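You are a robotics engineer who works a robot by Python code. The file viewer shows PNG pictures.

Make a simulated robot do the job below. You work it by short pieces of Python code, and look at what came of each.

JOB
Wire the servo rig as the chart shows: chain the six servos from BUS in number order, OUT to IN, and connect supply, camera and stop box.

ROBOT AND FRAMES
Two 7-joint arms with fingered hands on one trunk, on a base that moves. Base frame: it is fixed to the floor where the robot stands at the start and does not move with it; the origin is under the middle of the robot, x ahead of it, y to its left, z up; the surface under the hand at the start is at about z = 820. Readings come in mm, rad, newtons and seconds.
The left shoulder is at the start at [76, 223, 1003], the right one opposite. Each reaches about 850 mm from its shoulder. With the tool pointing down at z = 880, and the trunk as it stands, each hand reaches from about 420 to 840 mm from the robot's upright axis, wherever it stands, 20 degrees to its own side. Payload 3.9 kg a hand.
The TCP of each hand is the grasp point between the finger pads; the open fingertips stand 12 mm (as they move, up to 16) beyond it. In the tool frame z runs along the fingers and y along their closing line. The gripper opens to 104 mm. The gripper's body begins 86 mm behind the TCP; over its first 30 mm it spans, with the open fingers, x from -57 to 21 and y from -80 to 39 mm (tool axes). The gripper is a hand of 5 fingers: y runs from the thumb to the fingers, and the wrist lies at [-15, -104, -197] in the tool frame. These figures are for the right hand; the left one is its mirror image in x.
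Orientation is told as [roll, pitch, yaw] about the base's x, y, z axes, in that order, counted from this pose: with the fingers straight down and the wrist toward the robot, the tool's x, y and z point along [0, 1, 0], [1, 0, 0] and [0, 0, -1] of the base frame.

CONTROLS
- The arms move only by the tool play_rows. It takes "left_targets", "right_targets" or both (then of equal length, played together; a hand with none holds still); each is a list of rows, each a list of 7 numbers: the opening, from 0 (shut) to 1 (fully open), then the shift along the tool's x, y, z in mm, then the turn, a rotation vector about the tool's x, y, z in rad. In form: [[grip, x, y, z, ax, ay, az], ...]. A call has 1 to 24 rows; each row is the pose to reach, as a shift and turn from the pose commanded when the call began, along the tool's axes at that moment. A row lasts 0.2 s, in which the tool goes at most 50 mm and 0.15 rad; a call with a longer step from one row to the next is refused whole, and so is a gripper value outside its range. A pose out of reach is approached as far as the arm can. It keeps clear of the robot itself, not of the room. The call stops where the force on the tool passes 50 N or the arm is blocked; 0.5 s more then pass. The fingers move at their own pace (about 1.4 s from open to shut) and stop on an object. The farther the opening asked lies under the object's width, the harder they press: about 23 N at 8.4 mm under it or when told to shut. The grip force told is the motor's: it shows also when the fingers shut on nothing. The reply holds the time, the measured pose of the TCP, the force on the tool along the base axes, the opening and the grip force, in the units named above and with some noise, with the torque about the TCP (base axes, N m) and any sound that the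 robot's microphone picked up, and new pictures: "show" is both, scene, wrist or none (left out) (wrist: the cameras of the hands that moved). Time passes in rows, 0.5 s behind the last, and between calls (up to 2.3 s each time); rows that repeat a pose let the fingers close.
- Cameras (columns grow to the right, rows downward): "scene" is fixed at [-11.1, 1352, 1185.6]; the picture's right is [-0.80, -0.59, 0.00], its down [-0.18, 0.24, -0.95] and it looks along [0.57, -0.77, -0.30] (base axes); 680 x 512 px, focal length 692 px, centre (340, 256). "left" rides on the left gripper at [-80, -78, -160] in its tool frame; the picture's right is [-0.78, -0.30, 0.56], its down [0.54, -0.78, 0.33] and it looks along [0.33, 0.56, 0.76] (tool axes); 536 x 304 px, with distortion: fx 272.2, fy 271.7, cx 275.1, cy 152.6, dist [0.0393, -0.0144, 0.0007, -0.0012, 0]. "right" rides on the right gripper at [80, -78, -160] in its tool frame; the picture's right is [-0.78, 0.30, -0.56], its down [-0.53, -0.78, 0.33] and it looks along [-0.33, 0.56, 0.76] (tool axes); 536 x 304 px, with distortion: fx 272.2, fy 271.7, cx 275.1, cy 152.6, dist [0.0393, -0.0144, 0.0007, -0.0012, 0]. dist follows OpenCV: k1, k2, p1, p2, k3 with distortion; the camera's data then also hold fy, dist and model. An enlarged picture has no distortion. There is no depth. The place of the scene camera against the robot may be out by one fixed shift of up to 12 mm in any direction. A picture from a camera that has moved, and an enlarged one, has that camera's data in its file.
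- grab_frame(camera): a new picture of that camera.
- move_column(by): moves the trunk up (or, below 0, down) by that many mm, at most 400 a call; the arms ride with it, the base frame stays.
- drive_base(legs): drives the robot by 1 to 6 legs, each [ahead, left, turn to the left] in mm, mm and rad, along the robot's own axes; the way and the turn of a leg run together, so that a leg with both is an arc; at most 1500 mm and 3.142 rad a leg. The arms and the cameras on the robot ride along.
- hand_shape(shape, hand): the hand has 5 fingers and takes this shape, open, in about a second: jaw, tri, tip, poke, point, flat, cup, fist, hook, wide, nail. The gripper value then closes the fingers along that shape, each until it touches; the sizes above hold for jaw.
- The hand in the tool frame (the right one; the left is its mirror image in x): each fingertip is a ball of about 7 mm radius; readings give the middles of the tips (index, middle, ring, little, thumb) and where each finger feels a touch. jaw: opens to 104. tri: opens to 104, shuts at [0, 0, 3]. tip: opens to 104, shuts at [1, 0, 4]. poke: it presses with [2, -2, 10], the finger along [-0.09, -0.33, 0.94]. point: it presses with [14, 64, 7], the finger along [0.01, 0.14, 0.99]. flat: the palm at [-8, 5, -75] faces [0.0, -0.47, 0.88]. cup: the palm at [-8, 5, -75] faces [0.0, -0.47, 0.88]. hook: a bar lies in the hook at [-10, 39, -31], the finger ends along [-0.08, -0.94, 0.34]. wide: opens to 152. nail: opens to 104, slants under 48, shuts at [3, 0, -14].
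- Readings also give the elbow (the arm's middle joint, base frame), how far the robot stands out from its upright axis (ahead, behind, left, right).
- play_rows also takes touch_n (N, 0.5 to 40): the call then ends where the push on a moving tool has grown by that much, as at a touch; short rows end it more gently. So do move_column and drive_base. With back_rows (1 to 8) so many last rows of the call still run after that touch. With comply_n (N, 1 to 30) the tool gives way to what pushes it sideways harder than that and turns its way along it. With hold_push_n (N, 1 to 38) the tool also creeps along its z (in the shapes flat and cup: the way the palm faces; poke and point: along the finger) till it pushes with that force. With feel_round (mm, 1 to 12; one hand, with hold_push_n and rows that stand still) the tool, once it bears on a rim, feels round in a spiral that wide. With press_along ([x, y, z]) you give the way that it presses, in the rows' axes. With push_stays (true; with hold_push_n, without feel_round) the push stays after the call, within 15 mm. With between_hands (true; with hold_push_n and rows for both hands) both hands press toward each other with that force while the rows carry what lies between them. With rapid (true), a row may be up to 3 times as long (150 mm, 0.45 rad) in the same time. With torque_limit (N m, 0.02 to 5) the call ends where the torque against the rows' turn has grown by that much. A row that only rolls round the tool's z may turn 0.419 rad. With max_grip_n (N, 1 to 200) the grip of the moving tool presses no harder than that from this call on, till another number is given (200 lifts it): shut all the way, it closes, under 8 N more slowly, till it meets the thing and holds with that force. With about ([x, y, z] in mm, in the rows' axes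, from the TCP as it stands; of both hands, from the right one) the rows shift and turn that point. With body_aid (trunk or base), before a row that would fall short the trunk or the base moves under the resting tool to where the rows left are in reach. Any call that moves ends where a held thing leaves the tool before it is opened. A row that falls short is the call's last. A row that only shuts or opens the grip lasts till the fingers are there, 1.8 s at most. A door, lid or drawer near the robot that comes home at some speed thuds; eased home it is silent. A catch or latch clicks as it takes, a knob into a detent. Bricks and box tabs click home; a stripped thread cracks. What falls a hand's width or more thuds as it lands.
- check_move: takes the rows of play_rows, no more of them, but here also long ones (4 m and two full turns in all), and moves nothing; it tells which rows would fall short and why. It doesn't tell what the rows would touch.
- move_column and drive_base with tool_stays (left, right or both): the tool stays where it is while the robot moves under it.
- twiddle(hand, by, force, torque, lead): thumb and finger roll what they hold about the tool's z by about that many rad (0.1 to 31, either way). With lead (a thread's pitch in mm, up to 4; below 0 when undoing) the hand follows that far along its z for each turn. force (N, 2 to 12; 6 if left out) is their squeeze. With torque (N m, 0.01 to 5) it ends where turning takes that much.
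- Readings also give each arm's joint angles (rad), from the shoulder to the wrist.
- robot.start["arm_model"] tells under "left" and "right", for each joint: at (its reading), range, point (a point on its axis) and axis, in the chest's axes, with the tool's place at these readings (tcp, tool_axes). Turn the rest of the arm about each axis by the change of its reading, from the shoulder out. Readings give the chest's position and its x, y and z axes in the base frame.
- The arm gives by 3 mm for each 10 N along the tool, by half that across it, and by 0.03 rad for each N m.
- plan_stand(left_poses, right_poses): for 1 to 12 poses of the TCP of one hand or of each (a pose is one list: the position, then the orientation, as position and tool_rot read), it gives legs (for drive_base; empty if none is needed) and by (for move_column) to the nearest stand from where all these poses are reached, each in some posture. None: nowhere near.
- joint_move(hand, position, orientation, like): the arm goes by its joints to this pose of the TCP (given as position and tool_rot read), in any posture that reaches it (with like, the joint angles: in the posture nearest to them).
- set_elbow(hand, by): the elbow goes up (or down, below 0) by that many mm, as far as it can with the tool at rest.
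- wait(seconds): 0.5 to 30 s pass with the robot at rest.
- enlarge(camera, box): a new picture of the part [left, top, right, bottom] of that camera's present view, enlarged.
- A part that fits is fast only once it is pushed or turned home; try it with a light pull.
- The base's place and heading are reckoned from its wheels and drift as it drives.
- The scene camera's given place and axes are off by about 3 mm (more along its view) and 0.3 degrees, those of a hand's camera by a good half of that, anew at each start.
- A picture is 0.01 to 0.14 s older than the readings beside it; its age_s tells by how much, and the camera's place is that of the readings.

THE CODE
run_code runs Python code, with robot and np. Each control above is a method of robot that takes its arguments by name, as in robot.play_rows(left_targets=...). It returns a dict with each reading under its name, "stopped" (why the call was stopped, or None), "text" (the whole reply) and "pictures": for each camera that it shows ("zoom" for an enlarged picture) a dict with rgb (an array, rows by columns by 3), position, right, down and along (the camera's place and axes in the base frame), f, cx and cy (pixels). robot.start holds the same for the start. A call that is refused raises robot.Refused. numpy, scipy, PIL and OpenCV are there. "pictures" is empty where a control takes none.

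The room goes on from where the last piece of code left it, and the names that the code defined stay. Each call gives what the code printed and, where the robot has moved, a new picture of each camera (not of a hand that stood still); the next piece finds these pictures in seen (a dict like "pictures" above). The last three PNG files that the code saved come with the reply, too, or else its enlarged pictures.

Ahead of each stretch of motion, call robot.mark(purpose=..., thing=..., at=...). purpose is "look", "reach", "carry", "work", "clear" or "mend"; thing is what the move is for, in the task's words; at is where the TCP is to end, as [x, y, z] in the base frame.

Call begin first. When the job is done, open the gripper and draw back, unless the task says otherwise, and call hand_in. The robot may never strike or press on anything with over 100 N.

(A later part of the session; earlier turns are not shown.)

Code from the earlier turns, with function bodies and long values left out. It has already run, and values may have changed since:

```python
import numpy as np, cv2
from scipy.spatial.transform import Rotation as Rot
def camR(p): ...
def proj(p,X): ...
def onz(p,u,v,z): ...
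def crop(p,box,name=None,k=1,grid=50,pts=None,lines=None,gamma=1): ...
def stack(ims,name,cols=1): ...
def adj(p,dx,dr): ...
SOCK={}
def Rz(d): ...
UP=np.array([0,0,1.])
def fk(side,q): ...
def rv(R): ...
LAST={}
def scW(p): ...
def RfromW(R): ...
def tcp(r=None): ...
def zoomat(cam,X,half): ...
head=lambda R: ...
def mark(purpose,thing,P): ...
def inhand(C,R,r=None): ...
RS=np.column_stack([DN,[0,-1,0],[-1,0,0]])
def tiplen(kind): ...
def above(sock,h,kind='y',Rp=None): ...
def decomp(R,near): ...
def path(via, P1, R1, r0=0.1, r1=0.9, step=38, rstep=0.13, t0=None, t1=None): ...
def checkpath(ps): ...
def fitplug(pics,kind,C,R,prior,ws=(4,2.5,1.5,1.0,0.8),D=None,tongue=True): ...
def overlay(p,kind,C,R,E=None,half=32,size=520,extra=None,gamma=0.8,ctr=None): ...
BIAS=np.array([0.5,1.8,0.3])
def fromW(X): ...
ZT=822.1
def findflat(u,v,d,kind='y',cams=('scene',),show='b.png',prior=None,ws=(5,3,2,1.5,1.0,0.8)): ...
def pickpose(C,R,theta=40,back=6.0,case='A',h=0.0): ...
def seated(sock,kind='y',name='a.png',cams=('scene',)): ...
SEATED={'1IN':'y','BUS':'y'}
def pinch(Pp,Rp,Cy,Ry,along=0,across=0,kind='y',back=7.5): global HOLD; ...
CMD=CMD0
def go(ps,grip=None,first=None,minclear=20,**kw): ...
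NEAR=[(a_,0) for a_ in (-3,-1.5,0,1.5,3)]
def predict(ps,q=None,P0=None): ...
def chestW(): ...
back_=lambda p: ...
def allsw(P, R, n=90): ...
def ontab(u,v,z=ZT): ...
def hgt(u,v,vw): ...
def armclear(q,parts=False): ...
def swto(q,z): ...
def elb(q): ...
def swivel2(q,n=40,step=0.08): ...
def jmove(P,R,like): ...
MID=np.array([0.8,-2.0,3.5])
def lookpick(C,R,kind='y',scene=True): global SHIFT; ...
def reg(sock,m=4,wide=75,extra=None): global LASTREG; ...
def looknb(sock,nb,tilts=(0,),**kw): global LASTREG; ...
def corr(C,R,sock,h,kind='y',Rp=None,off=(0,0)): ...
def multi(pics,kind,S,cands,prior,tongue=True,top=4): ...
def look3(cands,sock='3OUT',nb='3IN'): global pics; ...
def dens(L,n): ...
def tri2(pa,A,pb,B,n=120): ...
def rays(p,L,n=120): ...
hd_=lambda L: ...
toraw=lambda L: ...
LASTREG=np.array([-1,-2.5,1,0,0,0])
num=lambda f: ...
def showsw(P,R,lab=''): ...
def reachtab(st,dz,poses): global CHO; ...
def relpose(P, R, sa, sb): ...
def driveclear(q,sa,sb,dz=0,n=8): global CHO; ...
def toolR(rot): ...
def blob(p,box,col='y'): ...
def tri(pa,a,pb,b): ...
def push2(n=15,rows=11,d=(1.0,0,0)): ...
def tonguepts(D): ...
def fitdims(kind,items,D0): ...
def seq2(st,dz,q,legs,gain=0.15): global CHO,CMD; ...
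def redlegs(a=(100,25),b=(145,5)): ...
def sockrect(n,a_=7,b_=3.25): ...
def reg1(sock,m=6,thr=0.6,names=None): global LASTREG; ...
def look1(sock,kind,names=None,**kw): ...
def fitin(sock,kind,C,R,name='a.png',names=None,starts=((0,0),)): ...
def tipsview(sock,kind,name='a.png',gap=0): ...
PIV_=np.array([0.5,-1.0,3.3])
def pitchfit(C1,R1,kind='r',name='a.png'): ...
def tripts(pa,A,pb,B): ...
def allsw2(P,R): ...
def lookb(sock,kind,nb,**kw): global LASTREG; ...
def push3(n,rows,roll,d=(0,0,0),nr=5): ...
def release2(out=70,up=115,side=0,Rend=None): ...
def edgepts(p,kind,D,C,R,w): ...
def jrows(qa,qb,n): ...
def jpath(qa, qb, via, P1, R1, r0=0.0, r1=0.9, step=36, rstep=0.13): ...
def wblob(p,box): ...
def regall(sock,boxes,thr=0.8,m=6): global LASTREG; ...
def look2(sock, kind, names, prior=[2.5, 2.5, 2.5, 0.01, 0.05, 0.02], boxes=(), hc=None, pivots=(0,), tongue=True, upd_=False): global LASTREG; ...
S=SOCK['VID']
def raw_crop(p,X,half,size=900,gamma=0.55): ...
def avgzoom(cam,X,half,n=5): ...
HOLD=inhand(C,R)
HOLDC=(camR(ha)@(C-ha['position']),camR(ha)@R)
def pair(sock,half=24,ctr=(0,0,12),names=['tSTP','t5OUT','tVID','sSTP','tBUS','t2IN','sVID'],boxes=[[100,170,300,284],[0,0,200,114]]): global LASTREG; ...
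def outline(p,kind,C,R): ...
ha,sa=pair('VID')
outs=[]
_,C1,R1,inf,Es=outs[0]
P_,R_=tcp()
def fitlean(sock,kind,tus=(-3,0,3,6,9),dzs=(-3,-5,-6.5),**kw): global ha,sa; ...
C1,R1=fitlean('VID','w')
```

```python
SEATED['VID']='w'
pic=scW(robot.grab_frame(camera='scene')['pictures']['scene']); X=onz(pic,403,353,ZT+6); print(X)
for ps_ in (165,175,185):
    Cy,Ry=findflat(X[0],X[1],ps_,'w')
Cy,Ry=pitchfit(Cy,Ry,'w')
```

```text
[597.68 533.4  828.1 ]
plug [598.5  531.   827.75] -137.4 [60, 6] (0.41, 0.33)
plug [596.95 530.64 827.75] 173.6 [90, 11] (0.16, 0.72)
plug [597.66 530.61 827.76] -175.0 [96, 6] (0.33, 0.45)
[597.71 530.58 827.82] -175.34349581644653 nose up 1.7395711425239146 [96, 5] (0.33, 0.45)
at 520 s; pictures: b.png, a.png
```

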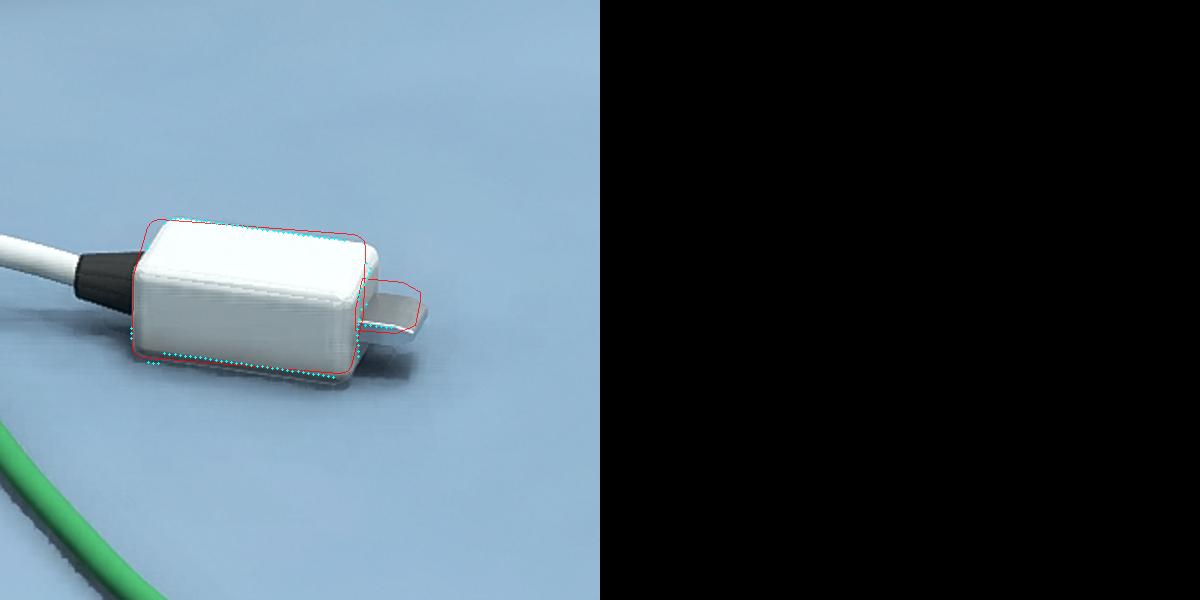

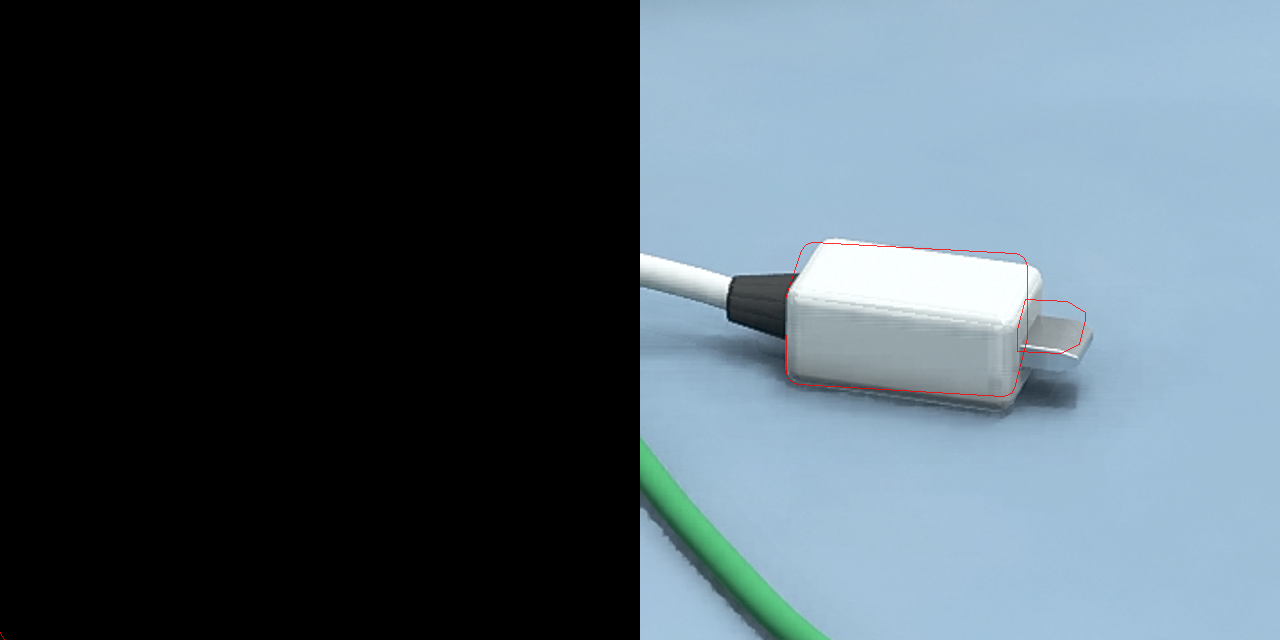

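```python
import types
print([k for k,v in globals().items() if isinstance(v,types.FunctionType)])
Cy,Ry=findflat(596.9,530.6,172,'w',ws=(2,1.5,1,.8,.6))
for th in (38,40,42):
    Pp,Rp=pickpose(Cy,Ry,th,6.5,'A'); print(th,Pp)
    for nm,x in [('little-side heel',[-58,-20,-129]),('little knuckle',[-58,30,-70]),('heel2',[-58,-60,-129]),('wrist',[-15,-104,-197]),('cam',[80,-78,-160])]: print('   ',nm,(Pp+Rp@np.array(x)).round())
```

```text
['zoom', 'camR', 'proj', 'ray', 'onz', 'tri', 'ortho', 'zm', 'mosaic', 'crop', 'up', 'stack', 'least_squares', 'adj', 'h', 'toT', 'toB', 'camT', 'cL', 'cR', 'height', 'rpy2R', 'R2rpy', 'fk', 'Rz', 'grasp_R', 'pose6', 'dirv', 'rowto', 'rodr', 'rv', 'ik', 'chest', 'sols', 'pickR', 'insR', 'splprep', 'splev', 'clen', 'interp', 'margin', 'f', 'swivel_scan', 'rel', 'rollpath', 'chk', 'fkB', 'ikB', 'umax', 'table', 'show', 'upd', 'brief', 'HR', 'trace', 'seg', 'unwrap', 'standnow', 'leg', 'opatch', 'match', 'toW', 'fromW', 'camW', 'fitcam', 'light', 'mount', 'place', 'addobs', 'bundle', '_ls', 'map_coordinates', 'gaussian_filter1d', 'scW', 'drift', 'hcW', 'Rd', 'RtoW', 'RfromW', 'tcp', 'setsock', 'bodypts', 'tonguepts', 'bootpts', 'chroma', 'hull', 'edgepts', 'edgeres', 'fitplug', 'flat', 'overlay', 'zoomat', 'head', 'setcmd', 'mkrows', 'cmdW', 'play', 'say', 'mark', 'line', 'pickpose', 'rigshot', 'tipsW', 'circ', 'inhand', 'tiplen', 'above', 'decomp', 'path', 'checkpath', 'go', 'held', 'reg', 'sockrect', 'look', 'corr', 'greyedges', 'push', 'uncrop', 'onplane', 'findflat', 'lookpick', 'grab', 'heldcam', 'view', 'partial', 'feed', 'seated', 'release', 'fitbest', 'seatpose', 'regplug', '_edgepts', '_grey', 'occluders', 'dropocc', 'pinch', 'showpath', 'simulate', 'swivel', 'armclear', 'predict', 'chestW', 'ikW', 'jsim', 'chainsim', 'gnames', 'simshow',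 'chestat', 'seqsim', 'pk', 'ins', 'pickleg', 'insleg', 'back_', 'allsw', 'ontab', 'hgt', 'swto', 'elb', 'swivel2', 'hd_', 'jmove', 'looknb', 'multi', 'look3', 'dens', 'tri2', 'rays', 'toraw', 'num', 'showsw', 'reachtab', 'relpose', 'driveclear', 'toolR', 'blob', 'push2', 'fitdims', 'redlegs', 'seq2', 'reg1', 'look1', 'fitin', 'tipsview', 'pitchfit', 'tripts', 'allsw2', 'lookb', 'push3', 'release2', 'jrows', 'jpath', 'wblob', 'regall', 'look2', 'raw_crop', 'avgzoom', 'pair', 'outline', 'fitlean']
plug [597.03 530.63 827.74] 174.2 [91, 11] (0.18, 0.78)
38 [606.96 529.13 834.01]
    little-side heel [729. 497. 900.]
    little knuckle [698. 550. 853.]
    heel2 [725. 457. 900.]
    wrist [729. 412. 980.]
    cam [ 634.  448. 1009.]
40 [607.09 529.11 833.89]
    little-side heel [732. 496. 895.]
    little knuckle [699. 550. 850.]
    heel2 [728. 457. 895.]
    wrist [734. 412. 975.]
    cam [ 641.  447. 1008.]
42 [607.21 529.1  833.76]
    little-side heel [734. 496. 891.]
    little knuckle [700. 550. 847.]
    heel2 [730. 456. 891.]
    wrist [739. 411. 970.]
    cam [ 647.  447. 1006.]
at 520 s; pictures: b.png
```

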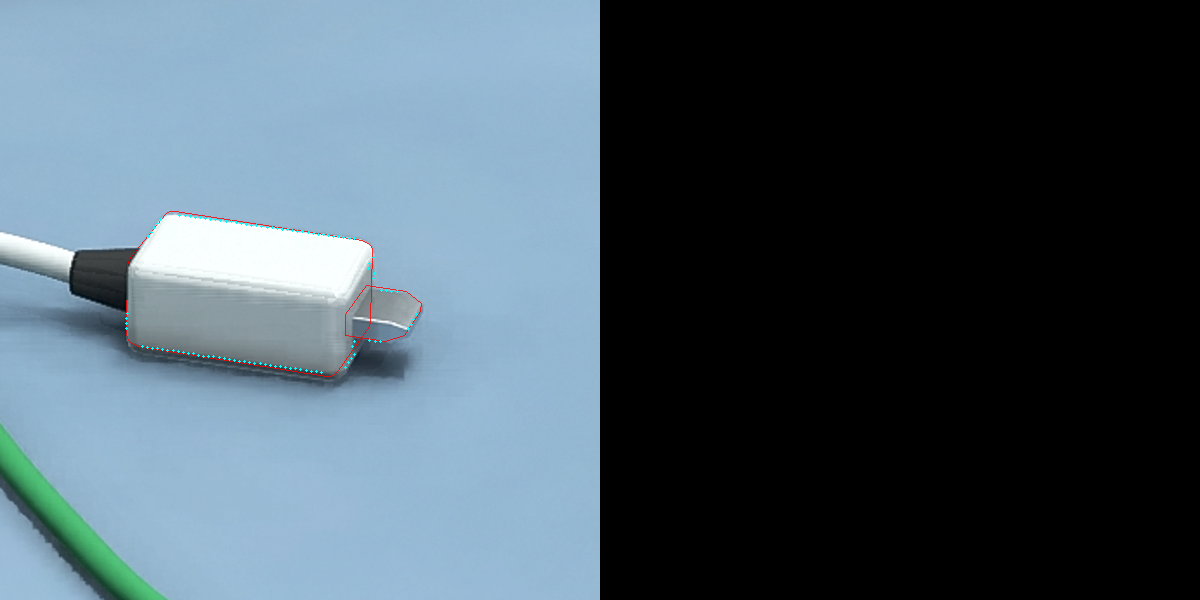

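```python
def chain(ps,fn):
    global CMD
    old=CMD; CMD=(fromW(ps[-1][0]),RfromW(ps[-1][1]))
    try: return fn()
    finally: CMD=old
Pp,Rp=pickpose(Cy,Ry,40,6.5,'A')
rl=release2(80,125,0)
p2=chain(rl,lambda:path([[690,515,1010],[615,528,925]],Pp+UP*17,Rp,0.0,0.8))
print(len(rl),len(p2)); 
for P_,R_ in p2: print(P_.round(),np.round(decomp(R_,80)[:2]),'heel',(P_+R_@np.array([-58,-20,-129])).round(),'cam',(P_+R_@np.array([80,-78,-160])).round())
print(checkpath(rl+p2)[:200]); o,cl,mg=predict(rl+p2); print(cl,mg,[e[2].round() for q,e in o])
```

```text
7 14
[ 755.  509. 1023.] [180. -38.] heel [ 722.  489. 1161.] cam [ 594.  431. 1101.]
[ 731.  511. 1020.] [179. -31.] heel [ 716.  491. 1161.] cam [ 580.  435. 1118.]
[ 714.  512. 1017.] [179. -23.] heel [ 715.  492. 1158.] cam [ 575.  437. 1132.]
[ 698.  514. 1013.] [178. -16.] heel [ 717.  493. 1153.] cam [ 574.  440. 1144.]
[ 685.  516. 1008.] [178.  -9.] heel [ 722.  494. 1145.] cam [ 578.  442. 1154.]
[ 673.  518. 1001.] [177.  -2.] heel [ 725.  495. 1132.] cam [ 583.  444. 1159.]
[660. 520. 992.] [177.   5.] heel [ 728.  496. 1115.] cam [ 590.  446. 1158.]
[647. 522. 980.] [176.  12.] heel [ 730.  496. 1093.] cam [ 598.  447. 1153.]
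[635. 524. 966.] [176.  20.] heel [ 731.  497. 1068.] cam [ 607.  448. 1143.]
[625. 526. 949.] [175.  27.] heel [ 732.  497. 1039.] cam [ 618.  449. 1128.]
[616. 528. 930.] [175.  34.] heel [ 734.  497. 1005.] cam [ 631.  448. 1108.]
[611. 529. 903.] [174.  40.] heel [736. 496. 964.] cam [ 645.  447. 1077.]
[608. 529. 870.] [174.  40.] heel [732. 496. 931.] cam [ 641.  447. 1044.]
[607. 529. 851.] [174.  40.] heel [732. 496. 912.] cam [ 641.  447. 1025.]
every row is in reach
4.36239264499406 0.2807529801400501 [np.float64(1055.0), np.float64(1058.0), np.float64(1065.0), np.float64(1080.0), np.float64(1099.0), np.float64(1119.0), np.float64(1137.0), np.float64(1142.0), np.float64(1147.0), np.float64(1151.0), np.float64(1153.0), np.float64(1154.0), np.float64(1152.0), np.float64(1148.0), np.float64(1141.0), np.float64(1132.0), np.float64(1120.0), np.float64(1105.0), np.float64(1085.0), np.float64(1070.0), np.float64(1061.0)]
at 520 s; pictures: scene
```

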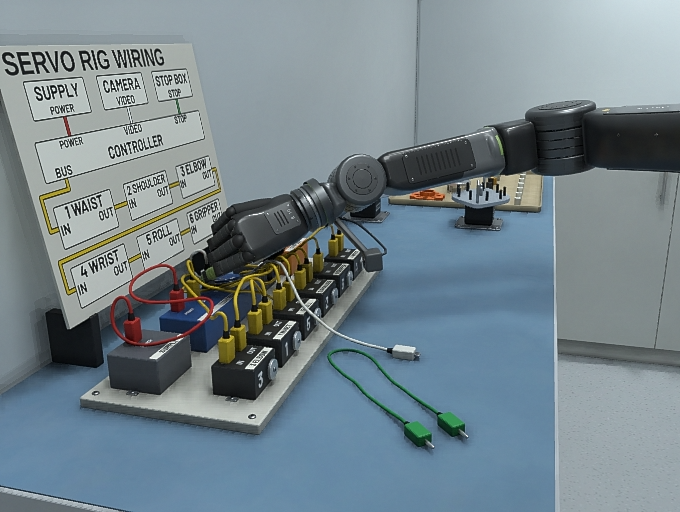

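```python
print([round(armclear(q)) for q,e in o])
mark('clear','white camera cable plug in controller VIDEO',rl[-1][0])
r=go(rl,grip=[0.17,0.18,0.19,0.2,0.21,0.22,0.23],minclear=0)
if r is not None and not r['stopped']:
    mark('reach','free plug of the white camera cable',Pp)
    r=go(path([[690,515,1010],[615,528,925]],Pp+UP*17,Rp,0.0,0.8),grip=0.23,minclear=15)
    if r is not None:
        Cy,Ry=lookpick(Cy,Ry,'w')
```

```text
[32, 39, 52, 76, 112, 153, 196, 203, 210, 214, 214, 211, 203, 190, 173, 152, 126, 95, 56, 23, 4]
rows 7 arm clearance 32 joint margin 0.89 lowest elbow 1055 end q [ 1.97  0.9  -1.66  1.48  1.93 -0.79 -1.23] [ 406.  230. 1137.]
t 522.3 stop: None | W [ 779.81  504.45 1012.9 ] err [  4.29  -2.57 -11.44] [-0.86  1.09 -0.18] F [-0.13 -0.06  0.6 ] w 25.0 g 0.1 q [1.974, 0.892, -1.684, 1.471, 1.934, -0.792, -1.23] elb [ 415.  232. 1136.]
    right joints allow a turn about the tool's z of : [0.349, -2.269]
    stops so far : 2
rows 14 arm clearance 5 joint margin 0.27 lowest elbow 1062 end q [ 1.66  0.67 -1.8   1.07  2.57 -1.52 -0.89] [ 462.  290. 1062.]
NOT RUN: every row is in reach
at 522 s; pictures: scene, right
```

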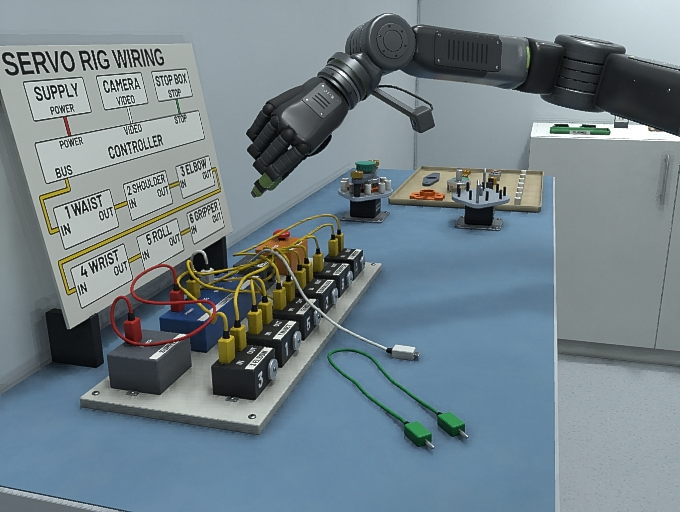

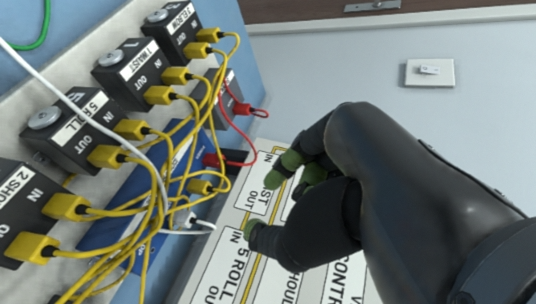

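```python
g,_=seated('VID','w',name='b.png',cams=('scene','right'))
c_,Cm_=chestW()
for th in (30,34,36,38,40):
    Pp_,Rp_=pickpose(Cy,Ry,th,6.5,'A'); ps_=path([[690,515,1010],[615,528,925]],Pp_,Rp_,0.0,0.8); o,cl,mg=predict(ps_); q=o[-1][0]; pp=fk('right',q)[2]@Cm_.T+c_
    print(th,np.round(armclear(q,True)),q,pp[3:].round().tolist())
```

```text
VID gap 0.36 [93, 0] (0.13, 0.78)
30 [ 80.  12. 199. 158.] [ 1.69  0.75 -1.81  1.25  2.47 -1.34 -0.92] [[448.0, 268.0, 1069.0], [538.0, 302.0, 1048.0], [705.0, 411.0, 998.0], [687.0, 446.0, 960.0]]
34 [ 74.   2. 186. 147.] [ 1.67  0.71 -1.81  1.17  2.51 -1.41 -0.92] [[454.0, 277.0, 1064.0], [545.0, 308.0, 1041.0], [716.0, 410.0, 990.0], [695.0, 446.0, 954.0]]
36 [ 70.  -3. 180. 141.] [ 1.65  0.69 -1.81  1.13  2.53 -1.44 -0.92] [[457.0, 283.0, 1061.0], [549.0, 311.0, 1038.0], [722.0, 410.0, 986.0], [699.0, 445.0, 950.0]]
38 [ 66.  -7. 174. 136.] [ 1.64  0.67 -1.81  1.09  2.55 -1.47 -0.92] [[460.0, 288.0, 1058.0], [552.0, 315.0, 1034.0], [727.0, 409.0, 981.0], [704.0, 445.0, 946.0]]
40 [ 62. -12. 168. 130.] [ 1.63  0.65 -1.81  1.05  2.57 -1.51 -0.91] [[463.0, 293.0, 1054.0], [556.0, 318.0, 1031.0], [732.0, 409.0, 976.0], [708.0, 444.0, 942.0]]
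at 522 s; pictures: b.png
```

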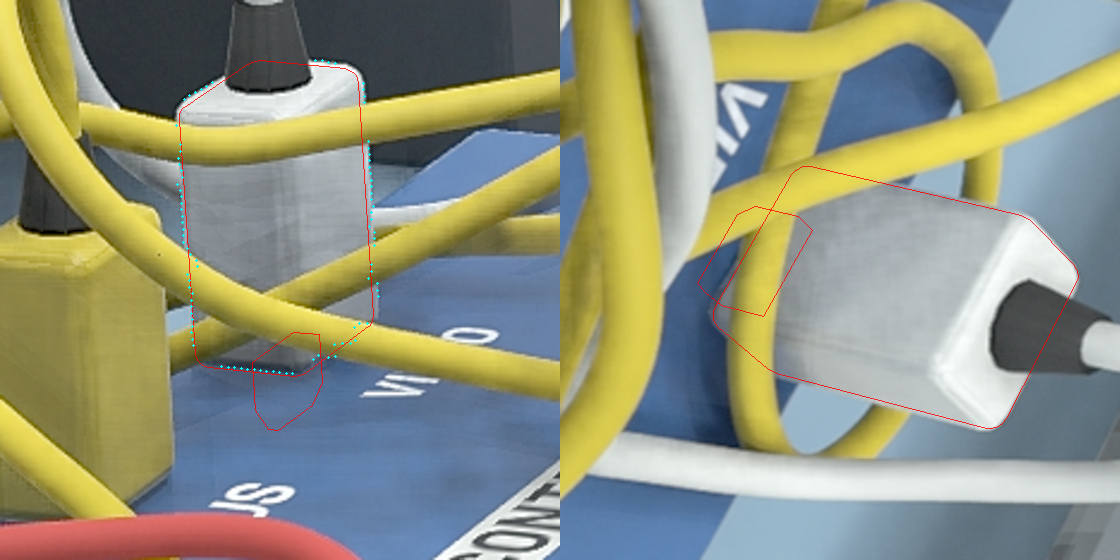

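```python
mark('reach','free plug of the white camera cable',Pp)
r=go(path([[690,515,1005],[615,528,925]],Pp+UP*17,Rp,0.0,0.8),grip=0.23,minclear=0)
if r is not None:
    Cy,Ry=lookpick(Cy,Ry,'w')
```

```text
rows 14 arm clearance 5 joint margin 0.27 lowest elbow 1062 end q [ 1.66  0.67 -1.8   1.07  2.57 -1.52 -0.89] [ 462.  290. 1062.]
t 525.5 stop: None | W [608.41 530.43 850.2 ] err [ 1.32  1.32 -0.69] [ 0.19  0.2  -0.26] F [-0.21  0.29 -0.5 ] w 25.0 g 0.1 q [1.604, 0.667, -1.695, 1.058, 2.503, -1.546, -0.853] elb [ 461.  295. 1052.]
    right joints allow a turn about the tool's z of : [3.142, -0.524]
    stops so far : 2
scene sees plug at [597.5  530.48 827.74] 173.4 [86, 0] (0.16, 0.65)
hand camera sees plug at [596.66 534.46 827.79] 177.5 [90, 0] (0.13, 0.8)
pinch point in plug axes by hand camera [-8.42  6.93 20.05] heading error -3.5
at 526 s; pictures: scene, right, a.png
```

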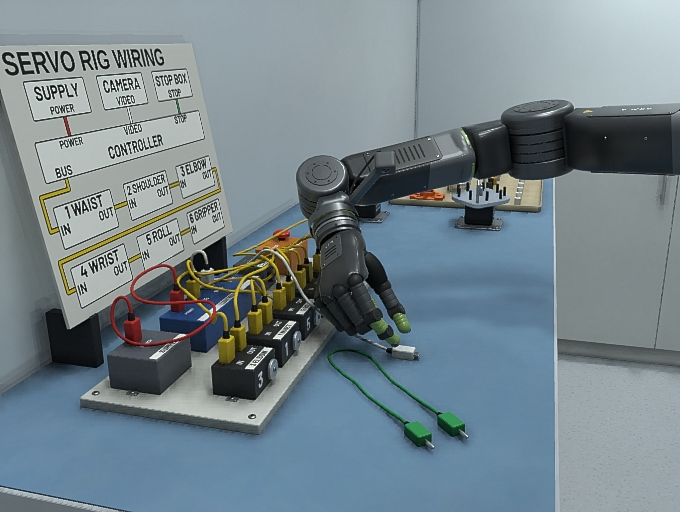

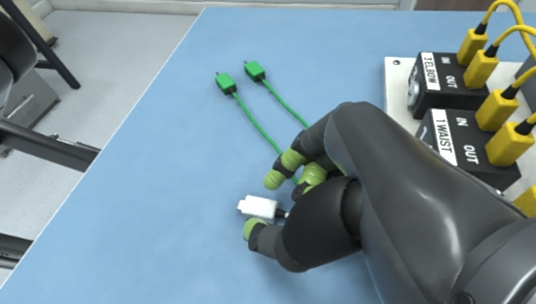

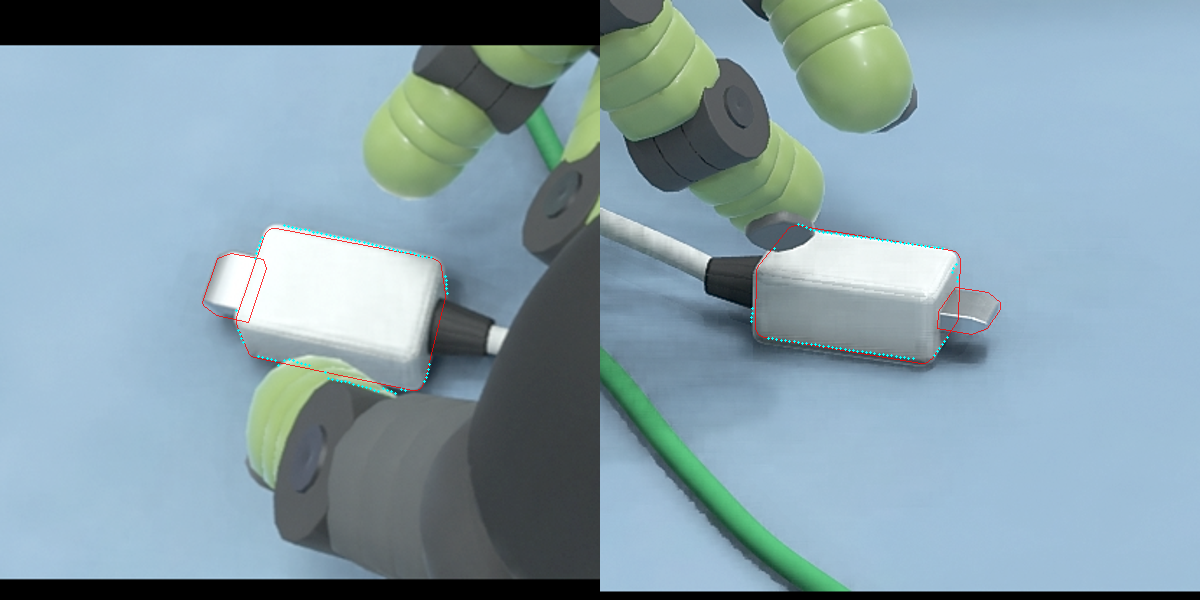

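```python
o=pinch(Pp,Rp,Cy,Ry,along=1.9,across=-6.3,kind='w',back=6.5)
```

```text
t 528.2 stop: stopped in row 10 (right hand): the force on the tool changed by as much as was asked; the commanded pose now lies on the row's line, as far along as the tool got | W [604.93 536.3  833.3 ] err [-1.86 -0.51  3.34] [ 0.2  -0.32  0.2 ] F [-0.44  1.12  0.4 ] w 24.7 g 0.1 q [1.583, 0.651, -1.717, 1.054, 2.505, -1.513, -0.887] elb [ 464.  299. 1046.]
    right_touch : [None, None, None, None, [-5.9, -21.2, 11.1]]
    right joints allow a turn about the tool's z of : [3.142, -0.524]
    stops so far : 2
    stopped in row 10 (right hand) : the force on the tool changed by as much as was asked; the commanded pose now lies on the row's line, as far along as the tool got
touch height error -0.6
t 529.7 stop: None | W [605.56 537.13 832.3 ] err [ 0.63  0.83 -1.  ] [ 0.11 -0.01 -0.  ] F [0.93 0.51 0.1 ] w 11.1 g 10.5 q [1.581, 0.648, -1.717, 1.051, 2.505, -1.513, -0.887] elb [ 466.  295. 1046.]
    right_mean force : [0.08, -0.04, 0.82]
    right_touch : [[1.2, 8.7, 3.5], None, None, None, [-0.1, -7.6, 2.8]]
    right joints allow a turn about the tool's z of : [3.142, -0.524]
    stops so far : 2
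[-0.1, 13.8, 3.5] [-0.2, -11.5, 2.8]
held (hand cam) [ 5.6  -0.15 11.21] [-177.32  -39.37   -4.44] [58, 0] (0.17, 0.79)
at 530 s; pictures: scene, right, c.png
```

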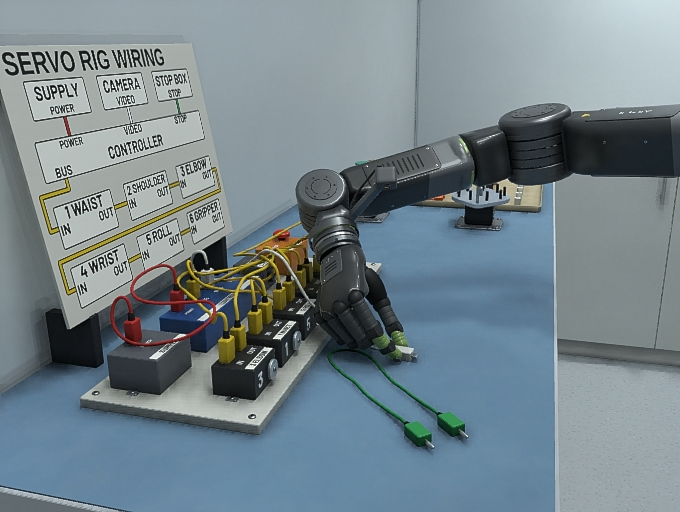

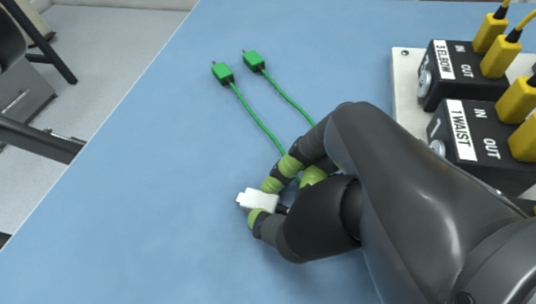

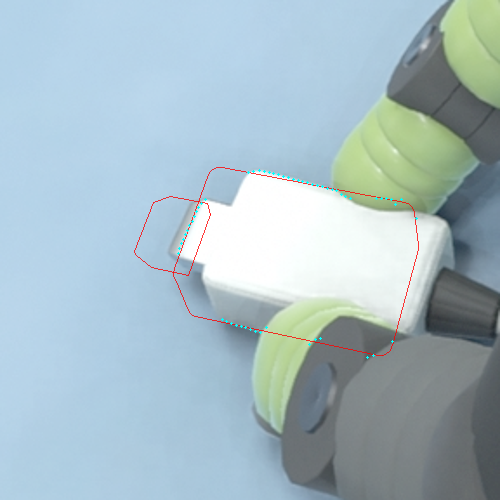

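```python
def heldfit(C0,hd,kind,pitches=(0,-5,-10,-15),name='a.png'):
    global HOLD,HOLDC
    pics=[zoomat('right',C0,32),zoomat('scene',C0,35)]; best=[]
    for pitch in pitches:
      for dv in (-2,2):
        R0_=Rz(hd)@Rot.from_rotvec([0,np.radians(pitch),0]).as_matrix(); c_,r_,inf=fitplug(pics[1:],kind,np.r_[C0[0],C0[1]+dv,ZT+5.65-pitch*0.2],R0_,[4,4,.7,.03,.15,.08],ws=(4,3,2,1.2,.8)); best.append((sum(inf['n'])*inf['med'][1] if inf['med'] else 0,c_,r_,inf,list(pics[1]['E'])))
    best.sort(key=lambda o:-o[0]); _,C1,R1,inf,E=best[0]; pics[1]['E']=E; print('scene',C1,round(head(R1),1),'nose up',np.degrees(np.arcsin(R1[2,0])).round(1),inf['n'],inf['med'])
    best=[]
    for du in (-3,0,3):
      for dv in (-2,1,4):
        c_,r_,inf=fitplug(pics[:1],kind,C1+[du,dv,0],R1,[3,3,1,.03,.03,.06],ws=(3,2,1.2,.8)); best.append((sum(inf['n'])*inf['med'][1] if inf['med'] else 0,c_,r_,inf,list(pics[0]['E'])))
    best.sort(key=lambda o:-o[0]); _,C2,R2,inf,E=best[0]; pics[0]['E']=E; print('hand',C2,round(head(R2),1),'nose up',np.degrees(np.arcsin(R2[2,0])).round(1),inf['n'],inf['med'])
    p=pics[0]; HOLDC=(camR(p)@(C2-p['position']),camR(p)@R2); HOLD=inhand(C2+BIAS,R2); print('held',HOLD[0],Rot.from_matrix(HOLD[1]).as_euler('xyz',degrees=True))
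    stack([overlay(p,kind,c_,r_,half=30,size=640,gamma=.9) for p,c_,r_ in zip(pics,(C2,C1),(R2,R1))],name,cols=2); return C2,R2
C2,R2=heldfit(np.array([598,532,828.]),174,'w'); print(BIAS,MID)
```

```text
scene [599.95 532.57 827.54] 175.2 nose up -1.4 [81, 10] (0.12, 0.74)
hand [597.84 535.48 827.54] 174.6 nose up -2.0 [63, 13] (0.18, 0.67)
held [ 2.69 -0.58  8.03] [179.02 -41.71  -0.21]
[0.5 1.8 0.3] [ 0.8 -2.   3.5]
at 530 s; pictures: a.png
```

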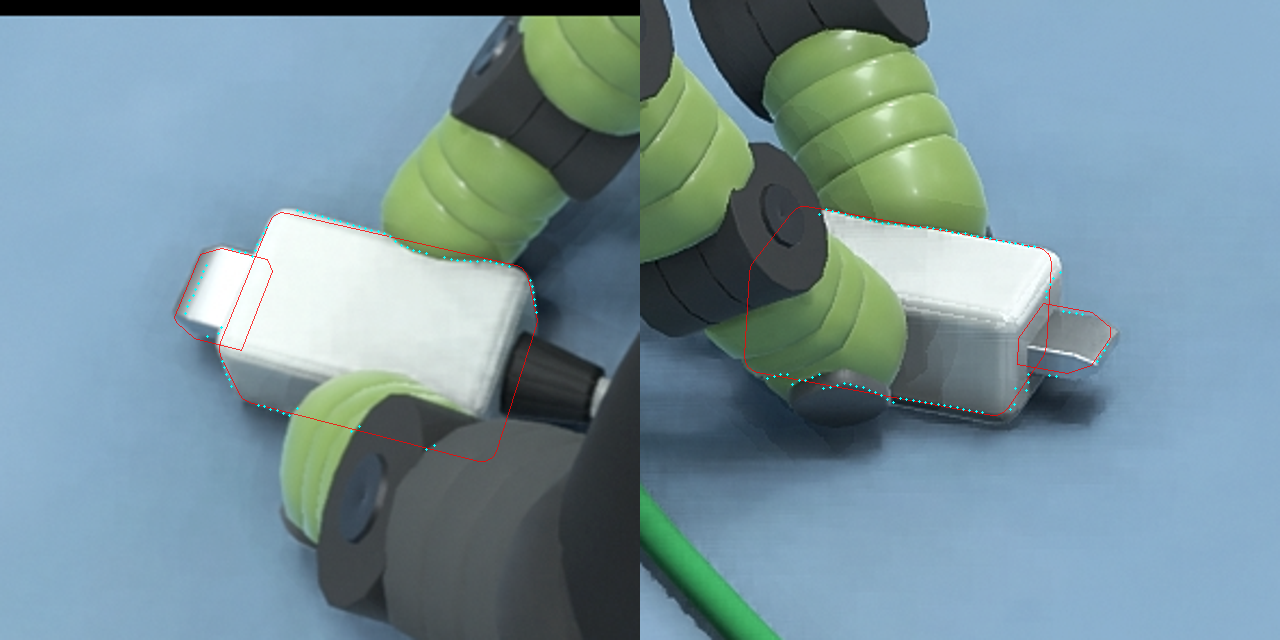

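```python
S=SOCK['CAM']; sw=avgzoom('scene',S+[-25,20,15],75,3)
crop(sw,[0,0,680,512],k=2.2,grid=50,gamma=.65,lines=[proj(sw,sockrect('CAM')),proj(sw,np.array([S,S+UP*40])),proj(sw,np.array([SOCK['STP'],SOCK['STP']+UP*40])),proj(sw,np.array([SOCK['SBX'],SOCK['SBX']+UP*40]))]).save('a.png')
```

```text
at 530 s; pictures: a.png
```

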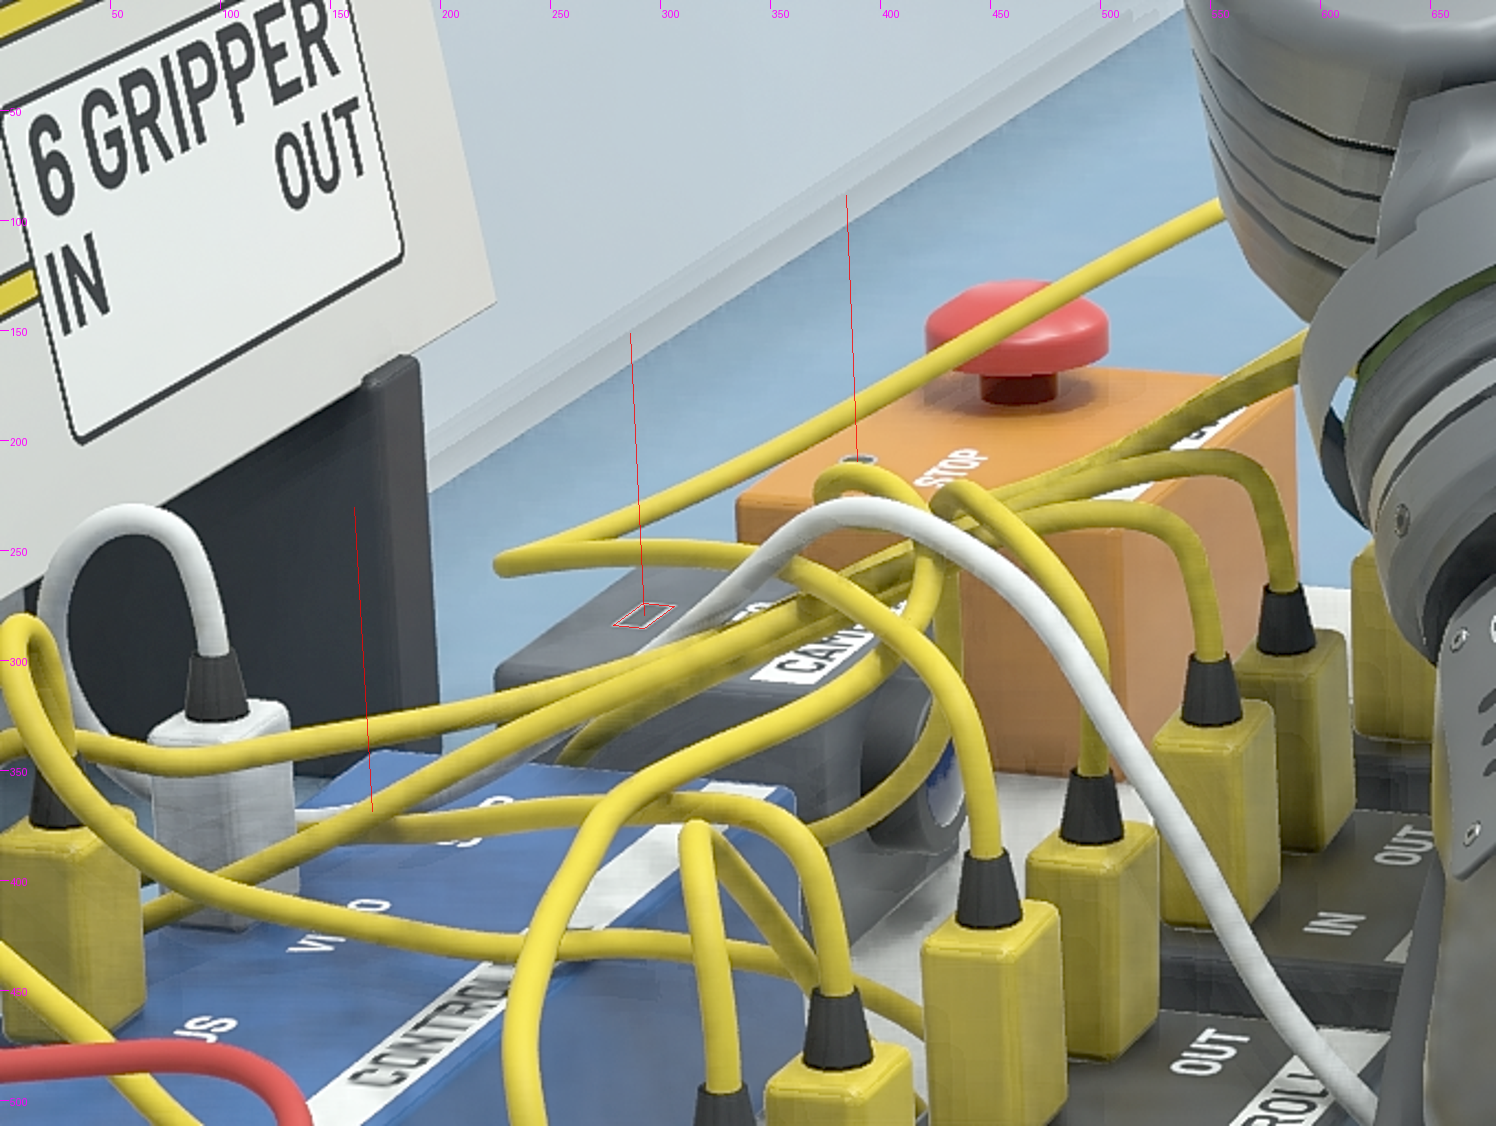

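```python
P1,R1=above('CAM',35,'w'); P1=P1+[2,2,-1]; print(P1,decomp(R1,80))
ps=path([[612,532,915],[680,485,1020],[810,405,1025]],P1,R1,0.12,0.85)
for P_,R_ in ps: print(P_.round(),np.round(decomp(R_,80)[:2]),'heel',(P_+R_@np.array([-58,-20,-129])).round(),'cam',(P_+R_@np.array([80,-78,-160])).round())
o,cl,mg=predict(ps); print([round(armclear(q)) for q,e in o],mg)
mark('carry','white camera cable plug to CAMERA VIDEO',above('CAM',0,'w')[0])
r=go(ps,minclear=-12)
if r is not None:
    C,R,pics,inf=look1('CAM','w',prior=[3,3,3,.02,.08,.05],starts=NEAR)
```

```text
[859.39 383.67 934.04] (np.float64(178.8857677313008), np.float64(-48.29085375267658), array([-0.,  0.,  0.]))
[606. 537. 854.] [174.  40.] heel [731. 504. 916.] cam [ 639.  454. 1028.]
[609. 535. 889.] [174.  40.] heel [733. 502. 951.] cam [ 642.  452. 1063.]
[614. 530. 926.] [175.  33.] heel [ 731.  499. 1002.] cam [ 628.  450. 1103.]
[626. 522. 959.] [175.  26.] heel [ 732.  492. 1050.] cam [ 618.  443. 1138.]
[641. 512. 986.] [176.  19.] heel [ 735.  484. 1090.] cam [ 610.  435. 1163.]
[ 656.  501. 1006.] [176.  11.] heel [ 737.  475. 1121.] cam [ 604.  426. 1178.]
[ 672.  490. 1018.] [176.   4.] heel [ 737.  466. 1143.] cam [ 598.  416. 1183.]
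[ 687.  480. 1021.] [177.  -3.] heel [ 736.  457. 1153.] cam [ 594.  407. 1175.]
[ 706.  468. 1022.] [177. -11.] heel [ 738.  446. 1159.] cam [ 594.  395. 1164.]
[ 728.  454. 1023.] [177. -18.] heel [ 742.  433. 1164.] cam [ 599.  381. 1150.]
[ 752.  439. 1024.] [178. -25.] heel [ 748.  419. 1165.] cam [ 608.  366. 1134.]
[ 777.  423. 1025.] [178. -33.] heel [ 755.  404. 1164.] cam [ 621.  350. 1116.]
[ 802.  409. 1025.] [178. -40.] heel [ 763.  390. 1161.] cam [ 636.  335. 1096.]
[ 826.  397. 1016.] [179. -47.] heel [ 770.  378. 1146.] cam [ 652.  323. 1065.]
[844. 389. 984.] [179. -48.] heel [ 786.  370. 1113.] cam [ 670.  314. 1030.]
[855. 385. 952.] [179. -48.] heel [ 797.  366. 1081.] cam [680. 310. 998.]
[859. 384. 934.] [179. -48.] heel [ 801.  364. 1063.] cam [685. 309. 981.]
[9, 44, 93, 137, 174, 200, 217, 222, 223, 221, 216, 208, 198, 177, 143, 111, 94] 0.3584210963931711
rows 17 arm clearance 9 joint margin 0.36 lowest elbow 1054 end q [ 1.6   0.88 -1.39  1.02  2.12 -0.81 -1.89] [ 421.  234. 1062.]
t 533.7 stop: None | W [859.22 383.63 935.3 ] err [-0.17 -0.04  1.26] [-0.27  0.17 -0.09] F [ 0.06 -0.13 -0.9 ] w 10.0 g 10.3 q [1.635, 0.885, -1.44, 1.025, 2.157, -0.798, -1.89] elb [ 423.  235. 1062.]
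    right_touch : [[1.2, 9.3, 4.1], None, None, None, [-0.4, -7.0, 2.3]]
    right joints allow a turn about the tool's z of : [1.396, -1.92]
    stops so far : 2
[('sCAM', array([ 4.15, -1.39]), 0.91), ('tCAM', array([ 3.97, -1.31]), 0.92)]
shifts [[-1.9, 2.34, -1.43], [-1.99, 2.22, -1.38]]
  score 132 tip [ 1.18  1.17 35.43] turn [ 1.62 -2.81  0.44] [81, 77, 12, 11] (0.16, 0.73)
  score 132 tip [ 1.35  1.23 35.39] turn [ 1.48 -2.37  0.14] [82, 78, 12, 11] (0.19, 0.72)
  score 129 tip [ 1.12  1.16 35.42] turn [ 1.57 -3.08  0.29] [83, 76, 12, 11] (0.14, 0.71)
held [ 2.37 -0.79  8.18] [-179.47  -39.07   -1.99]
at 534 s; pictures: scene, right, a.png
```

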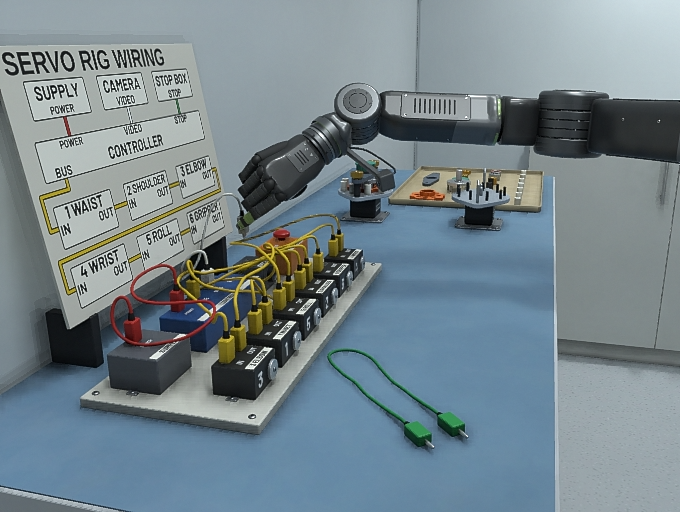

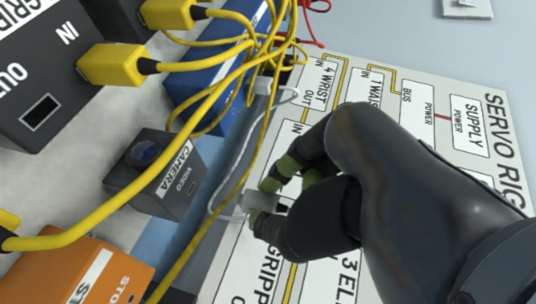

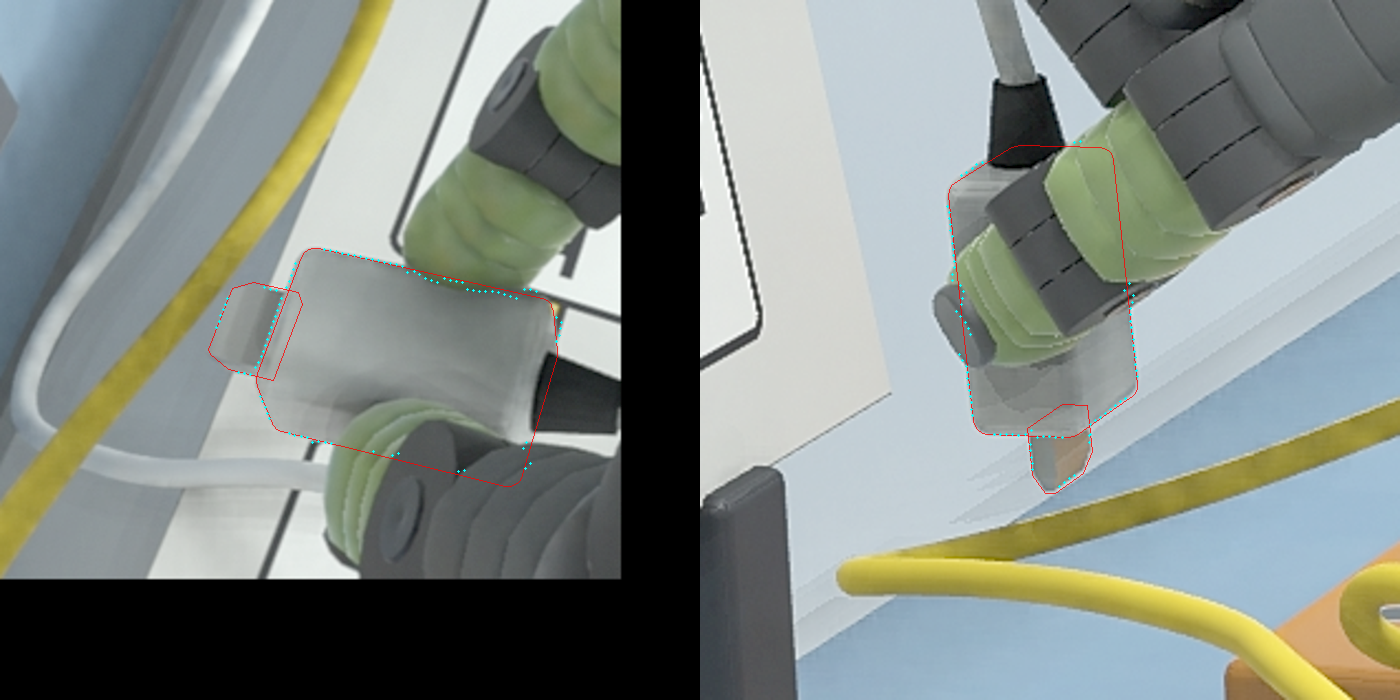

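```python
sw=avgzoom('scene',S+[-15,15,25],60,3); hw_=adj(avgzoom('right',S+[-5,10,28],70,3),LASTREG[:3],LASTREG[3:])
crop(sw,[0,0,680,512],k=2,grid=50,gamma=.7,lines=[proj(sw,sockrect('CAM')),proj(sw,np.array([S,S+UP*35]))]).save('a.png'); crop(hw_,[0,0,hw_['rgb'].shape[1],hw_['rgb'].shape[0]],k=2.6,grid=50,gamma=.7,lines=[proj(hw_,sockrect('CAM')),proj(hw_,np.array([S,S+UP*35]))]).save('b.png')
```

```text
at 534 s; pictures: a.png, b.png
```

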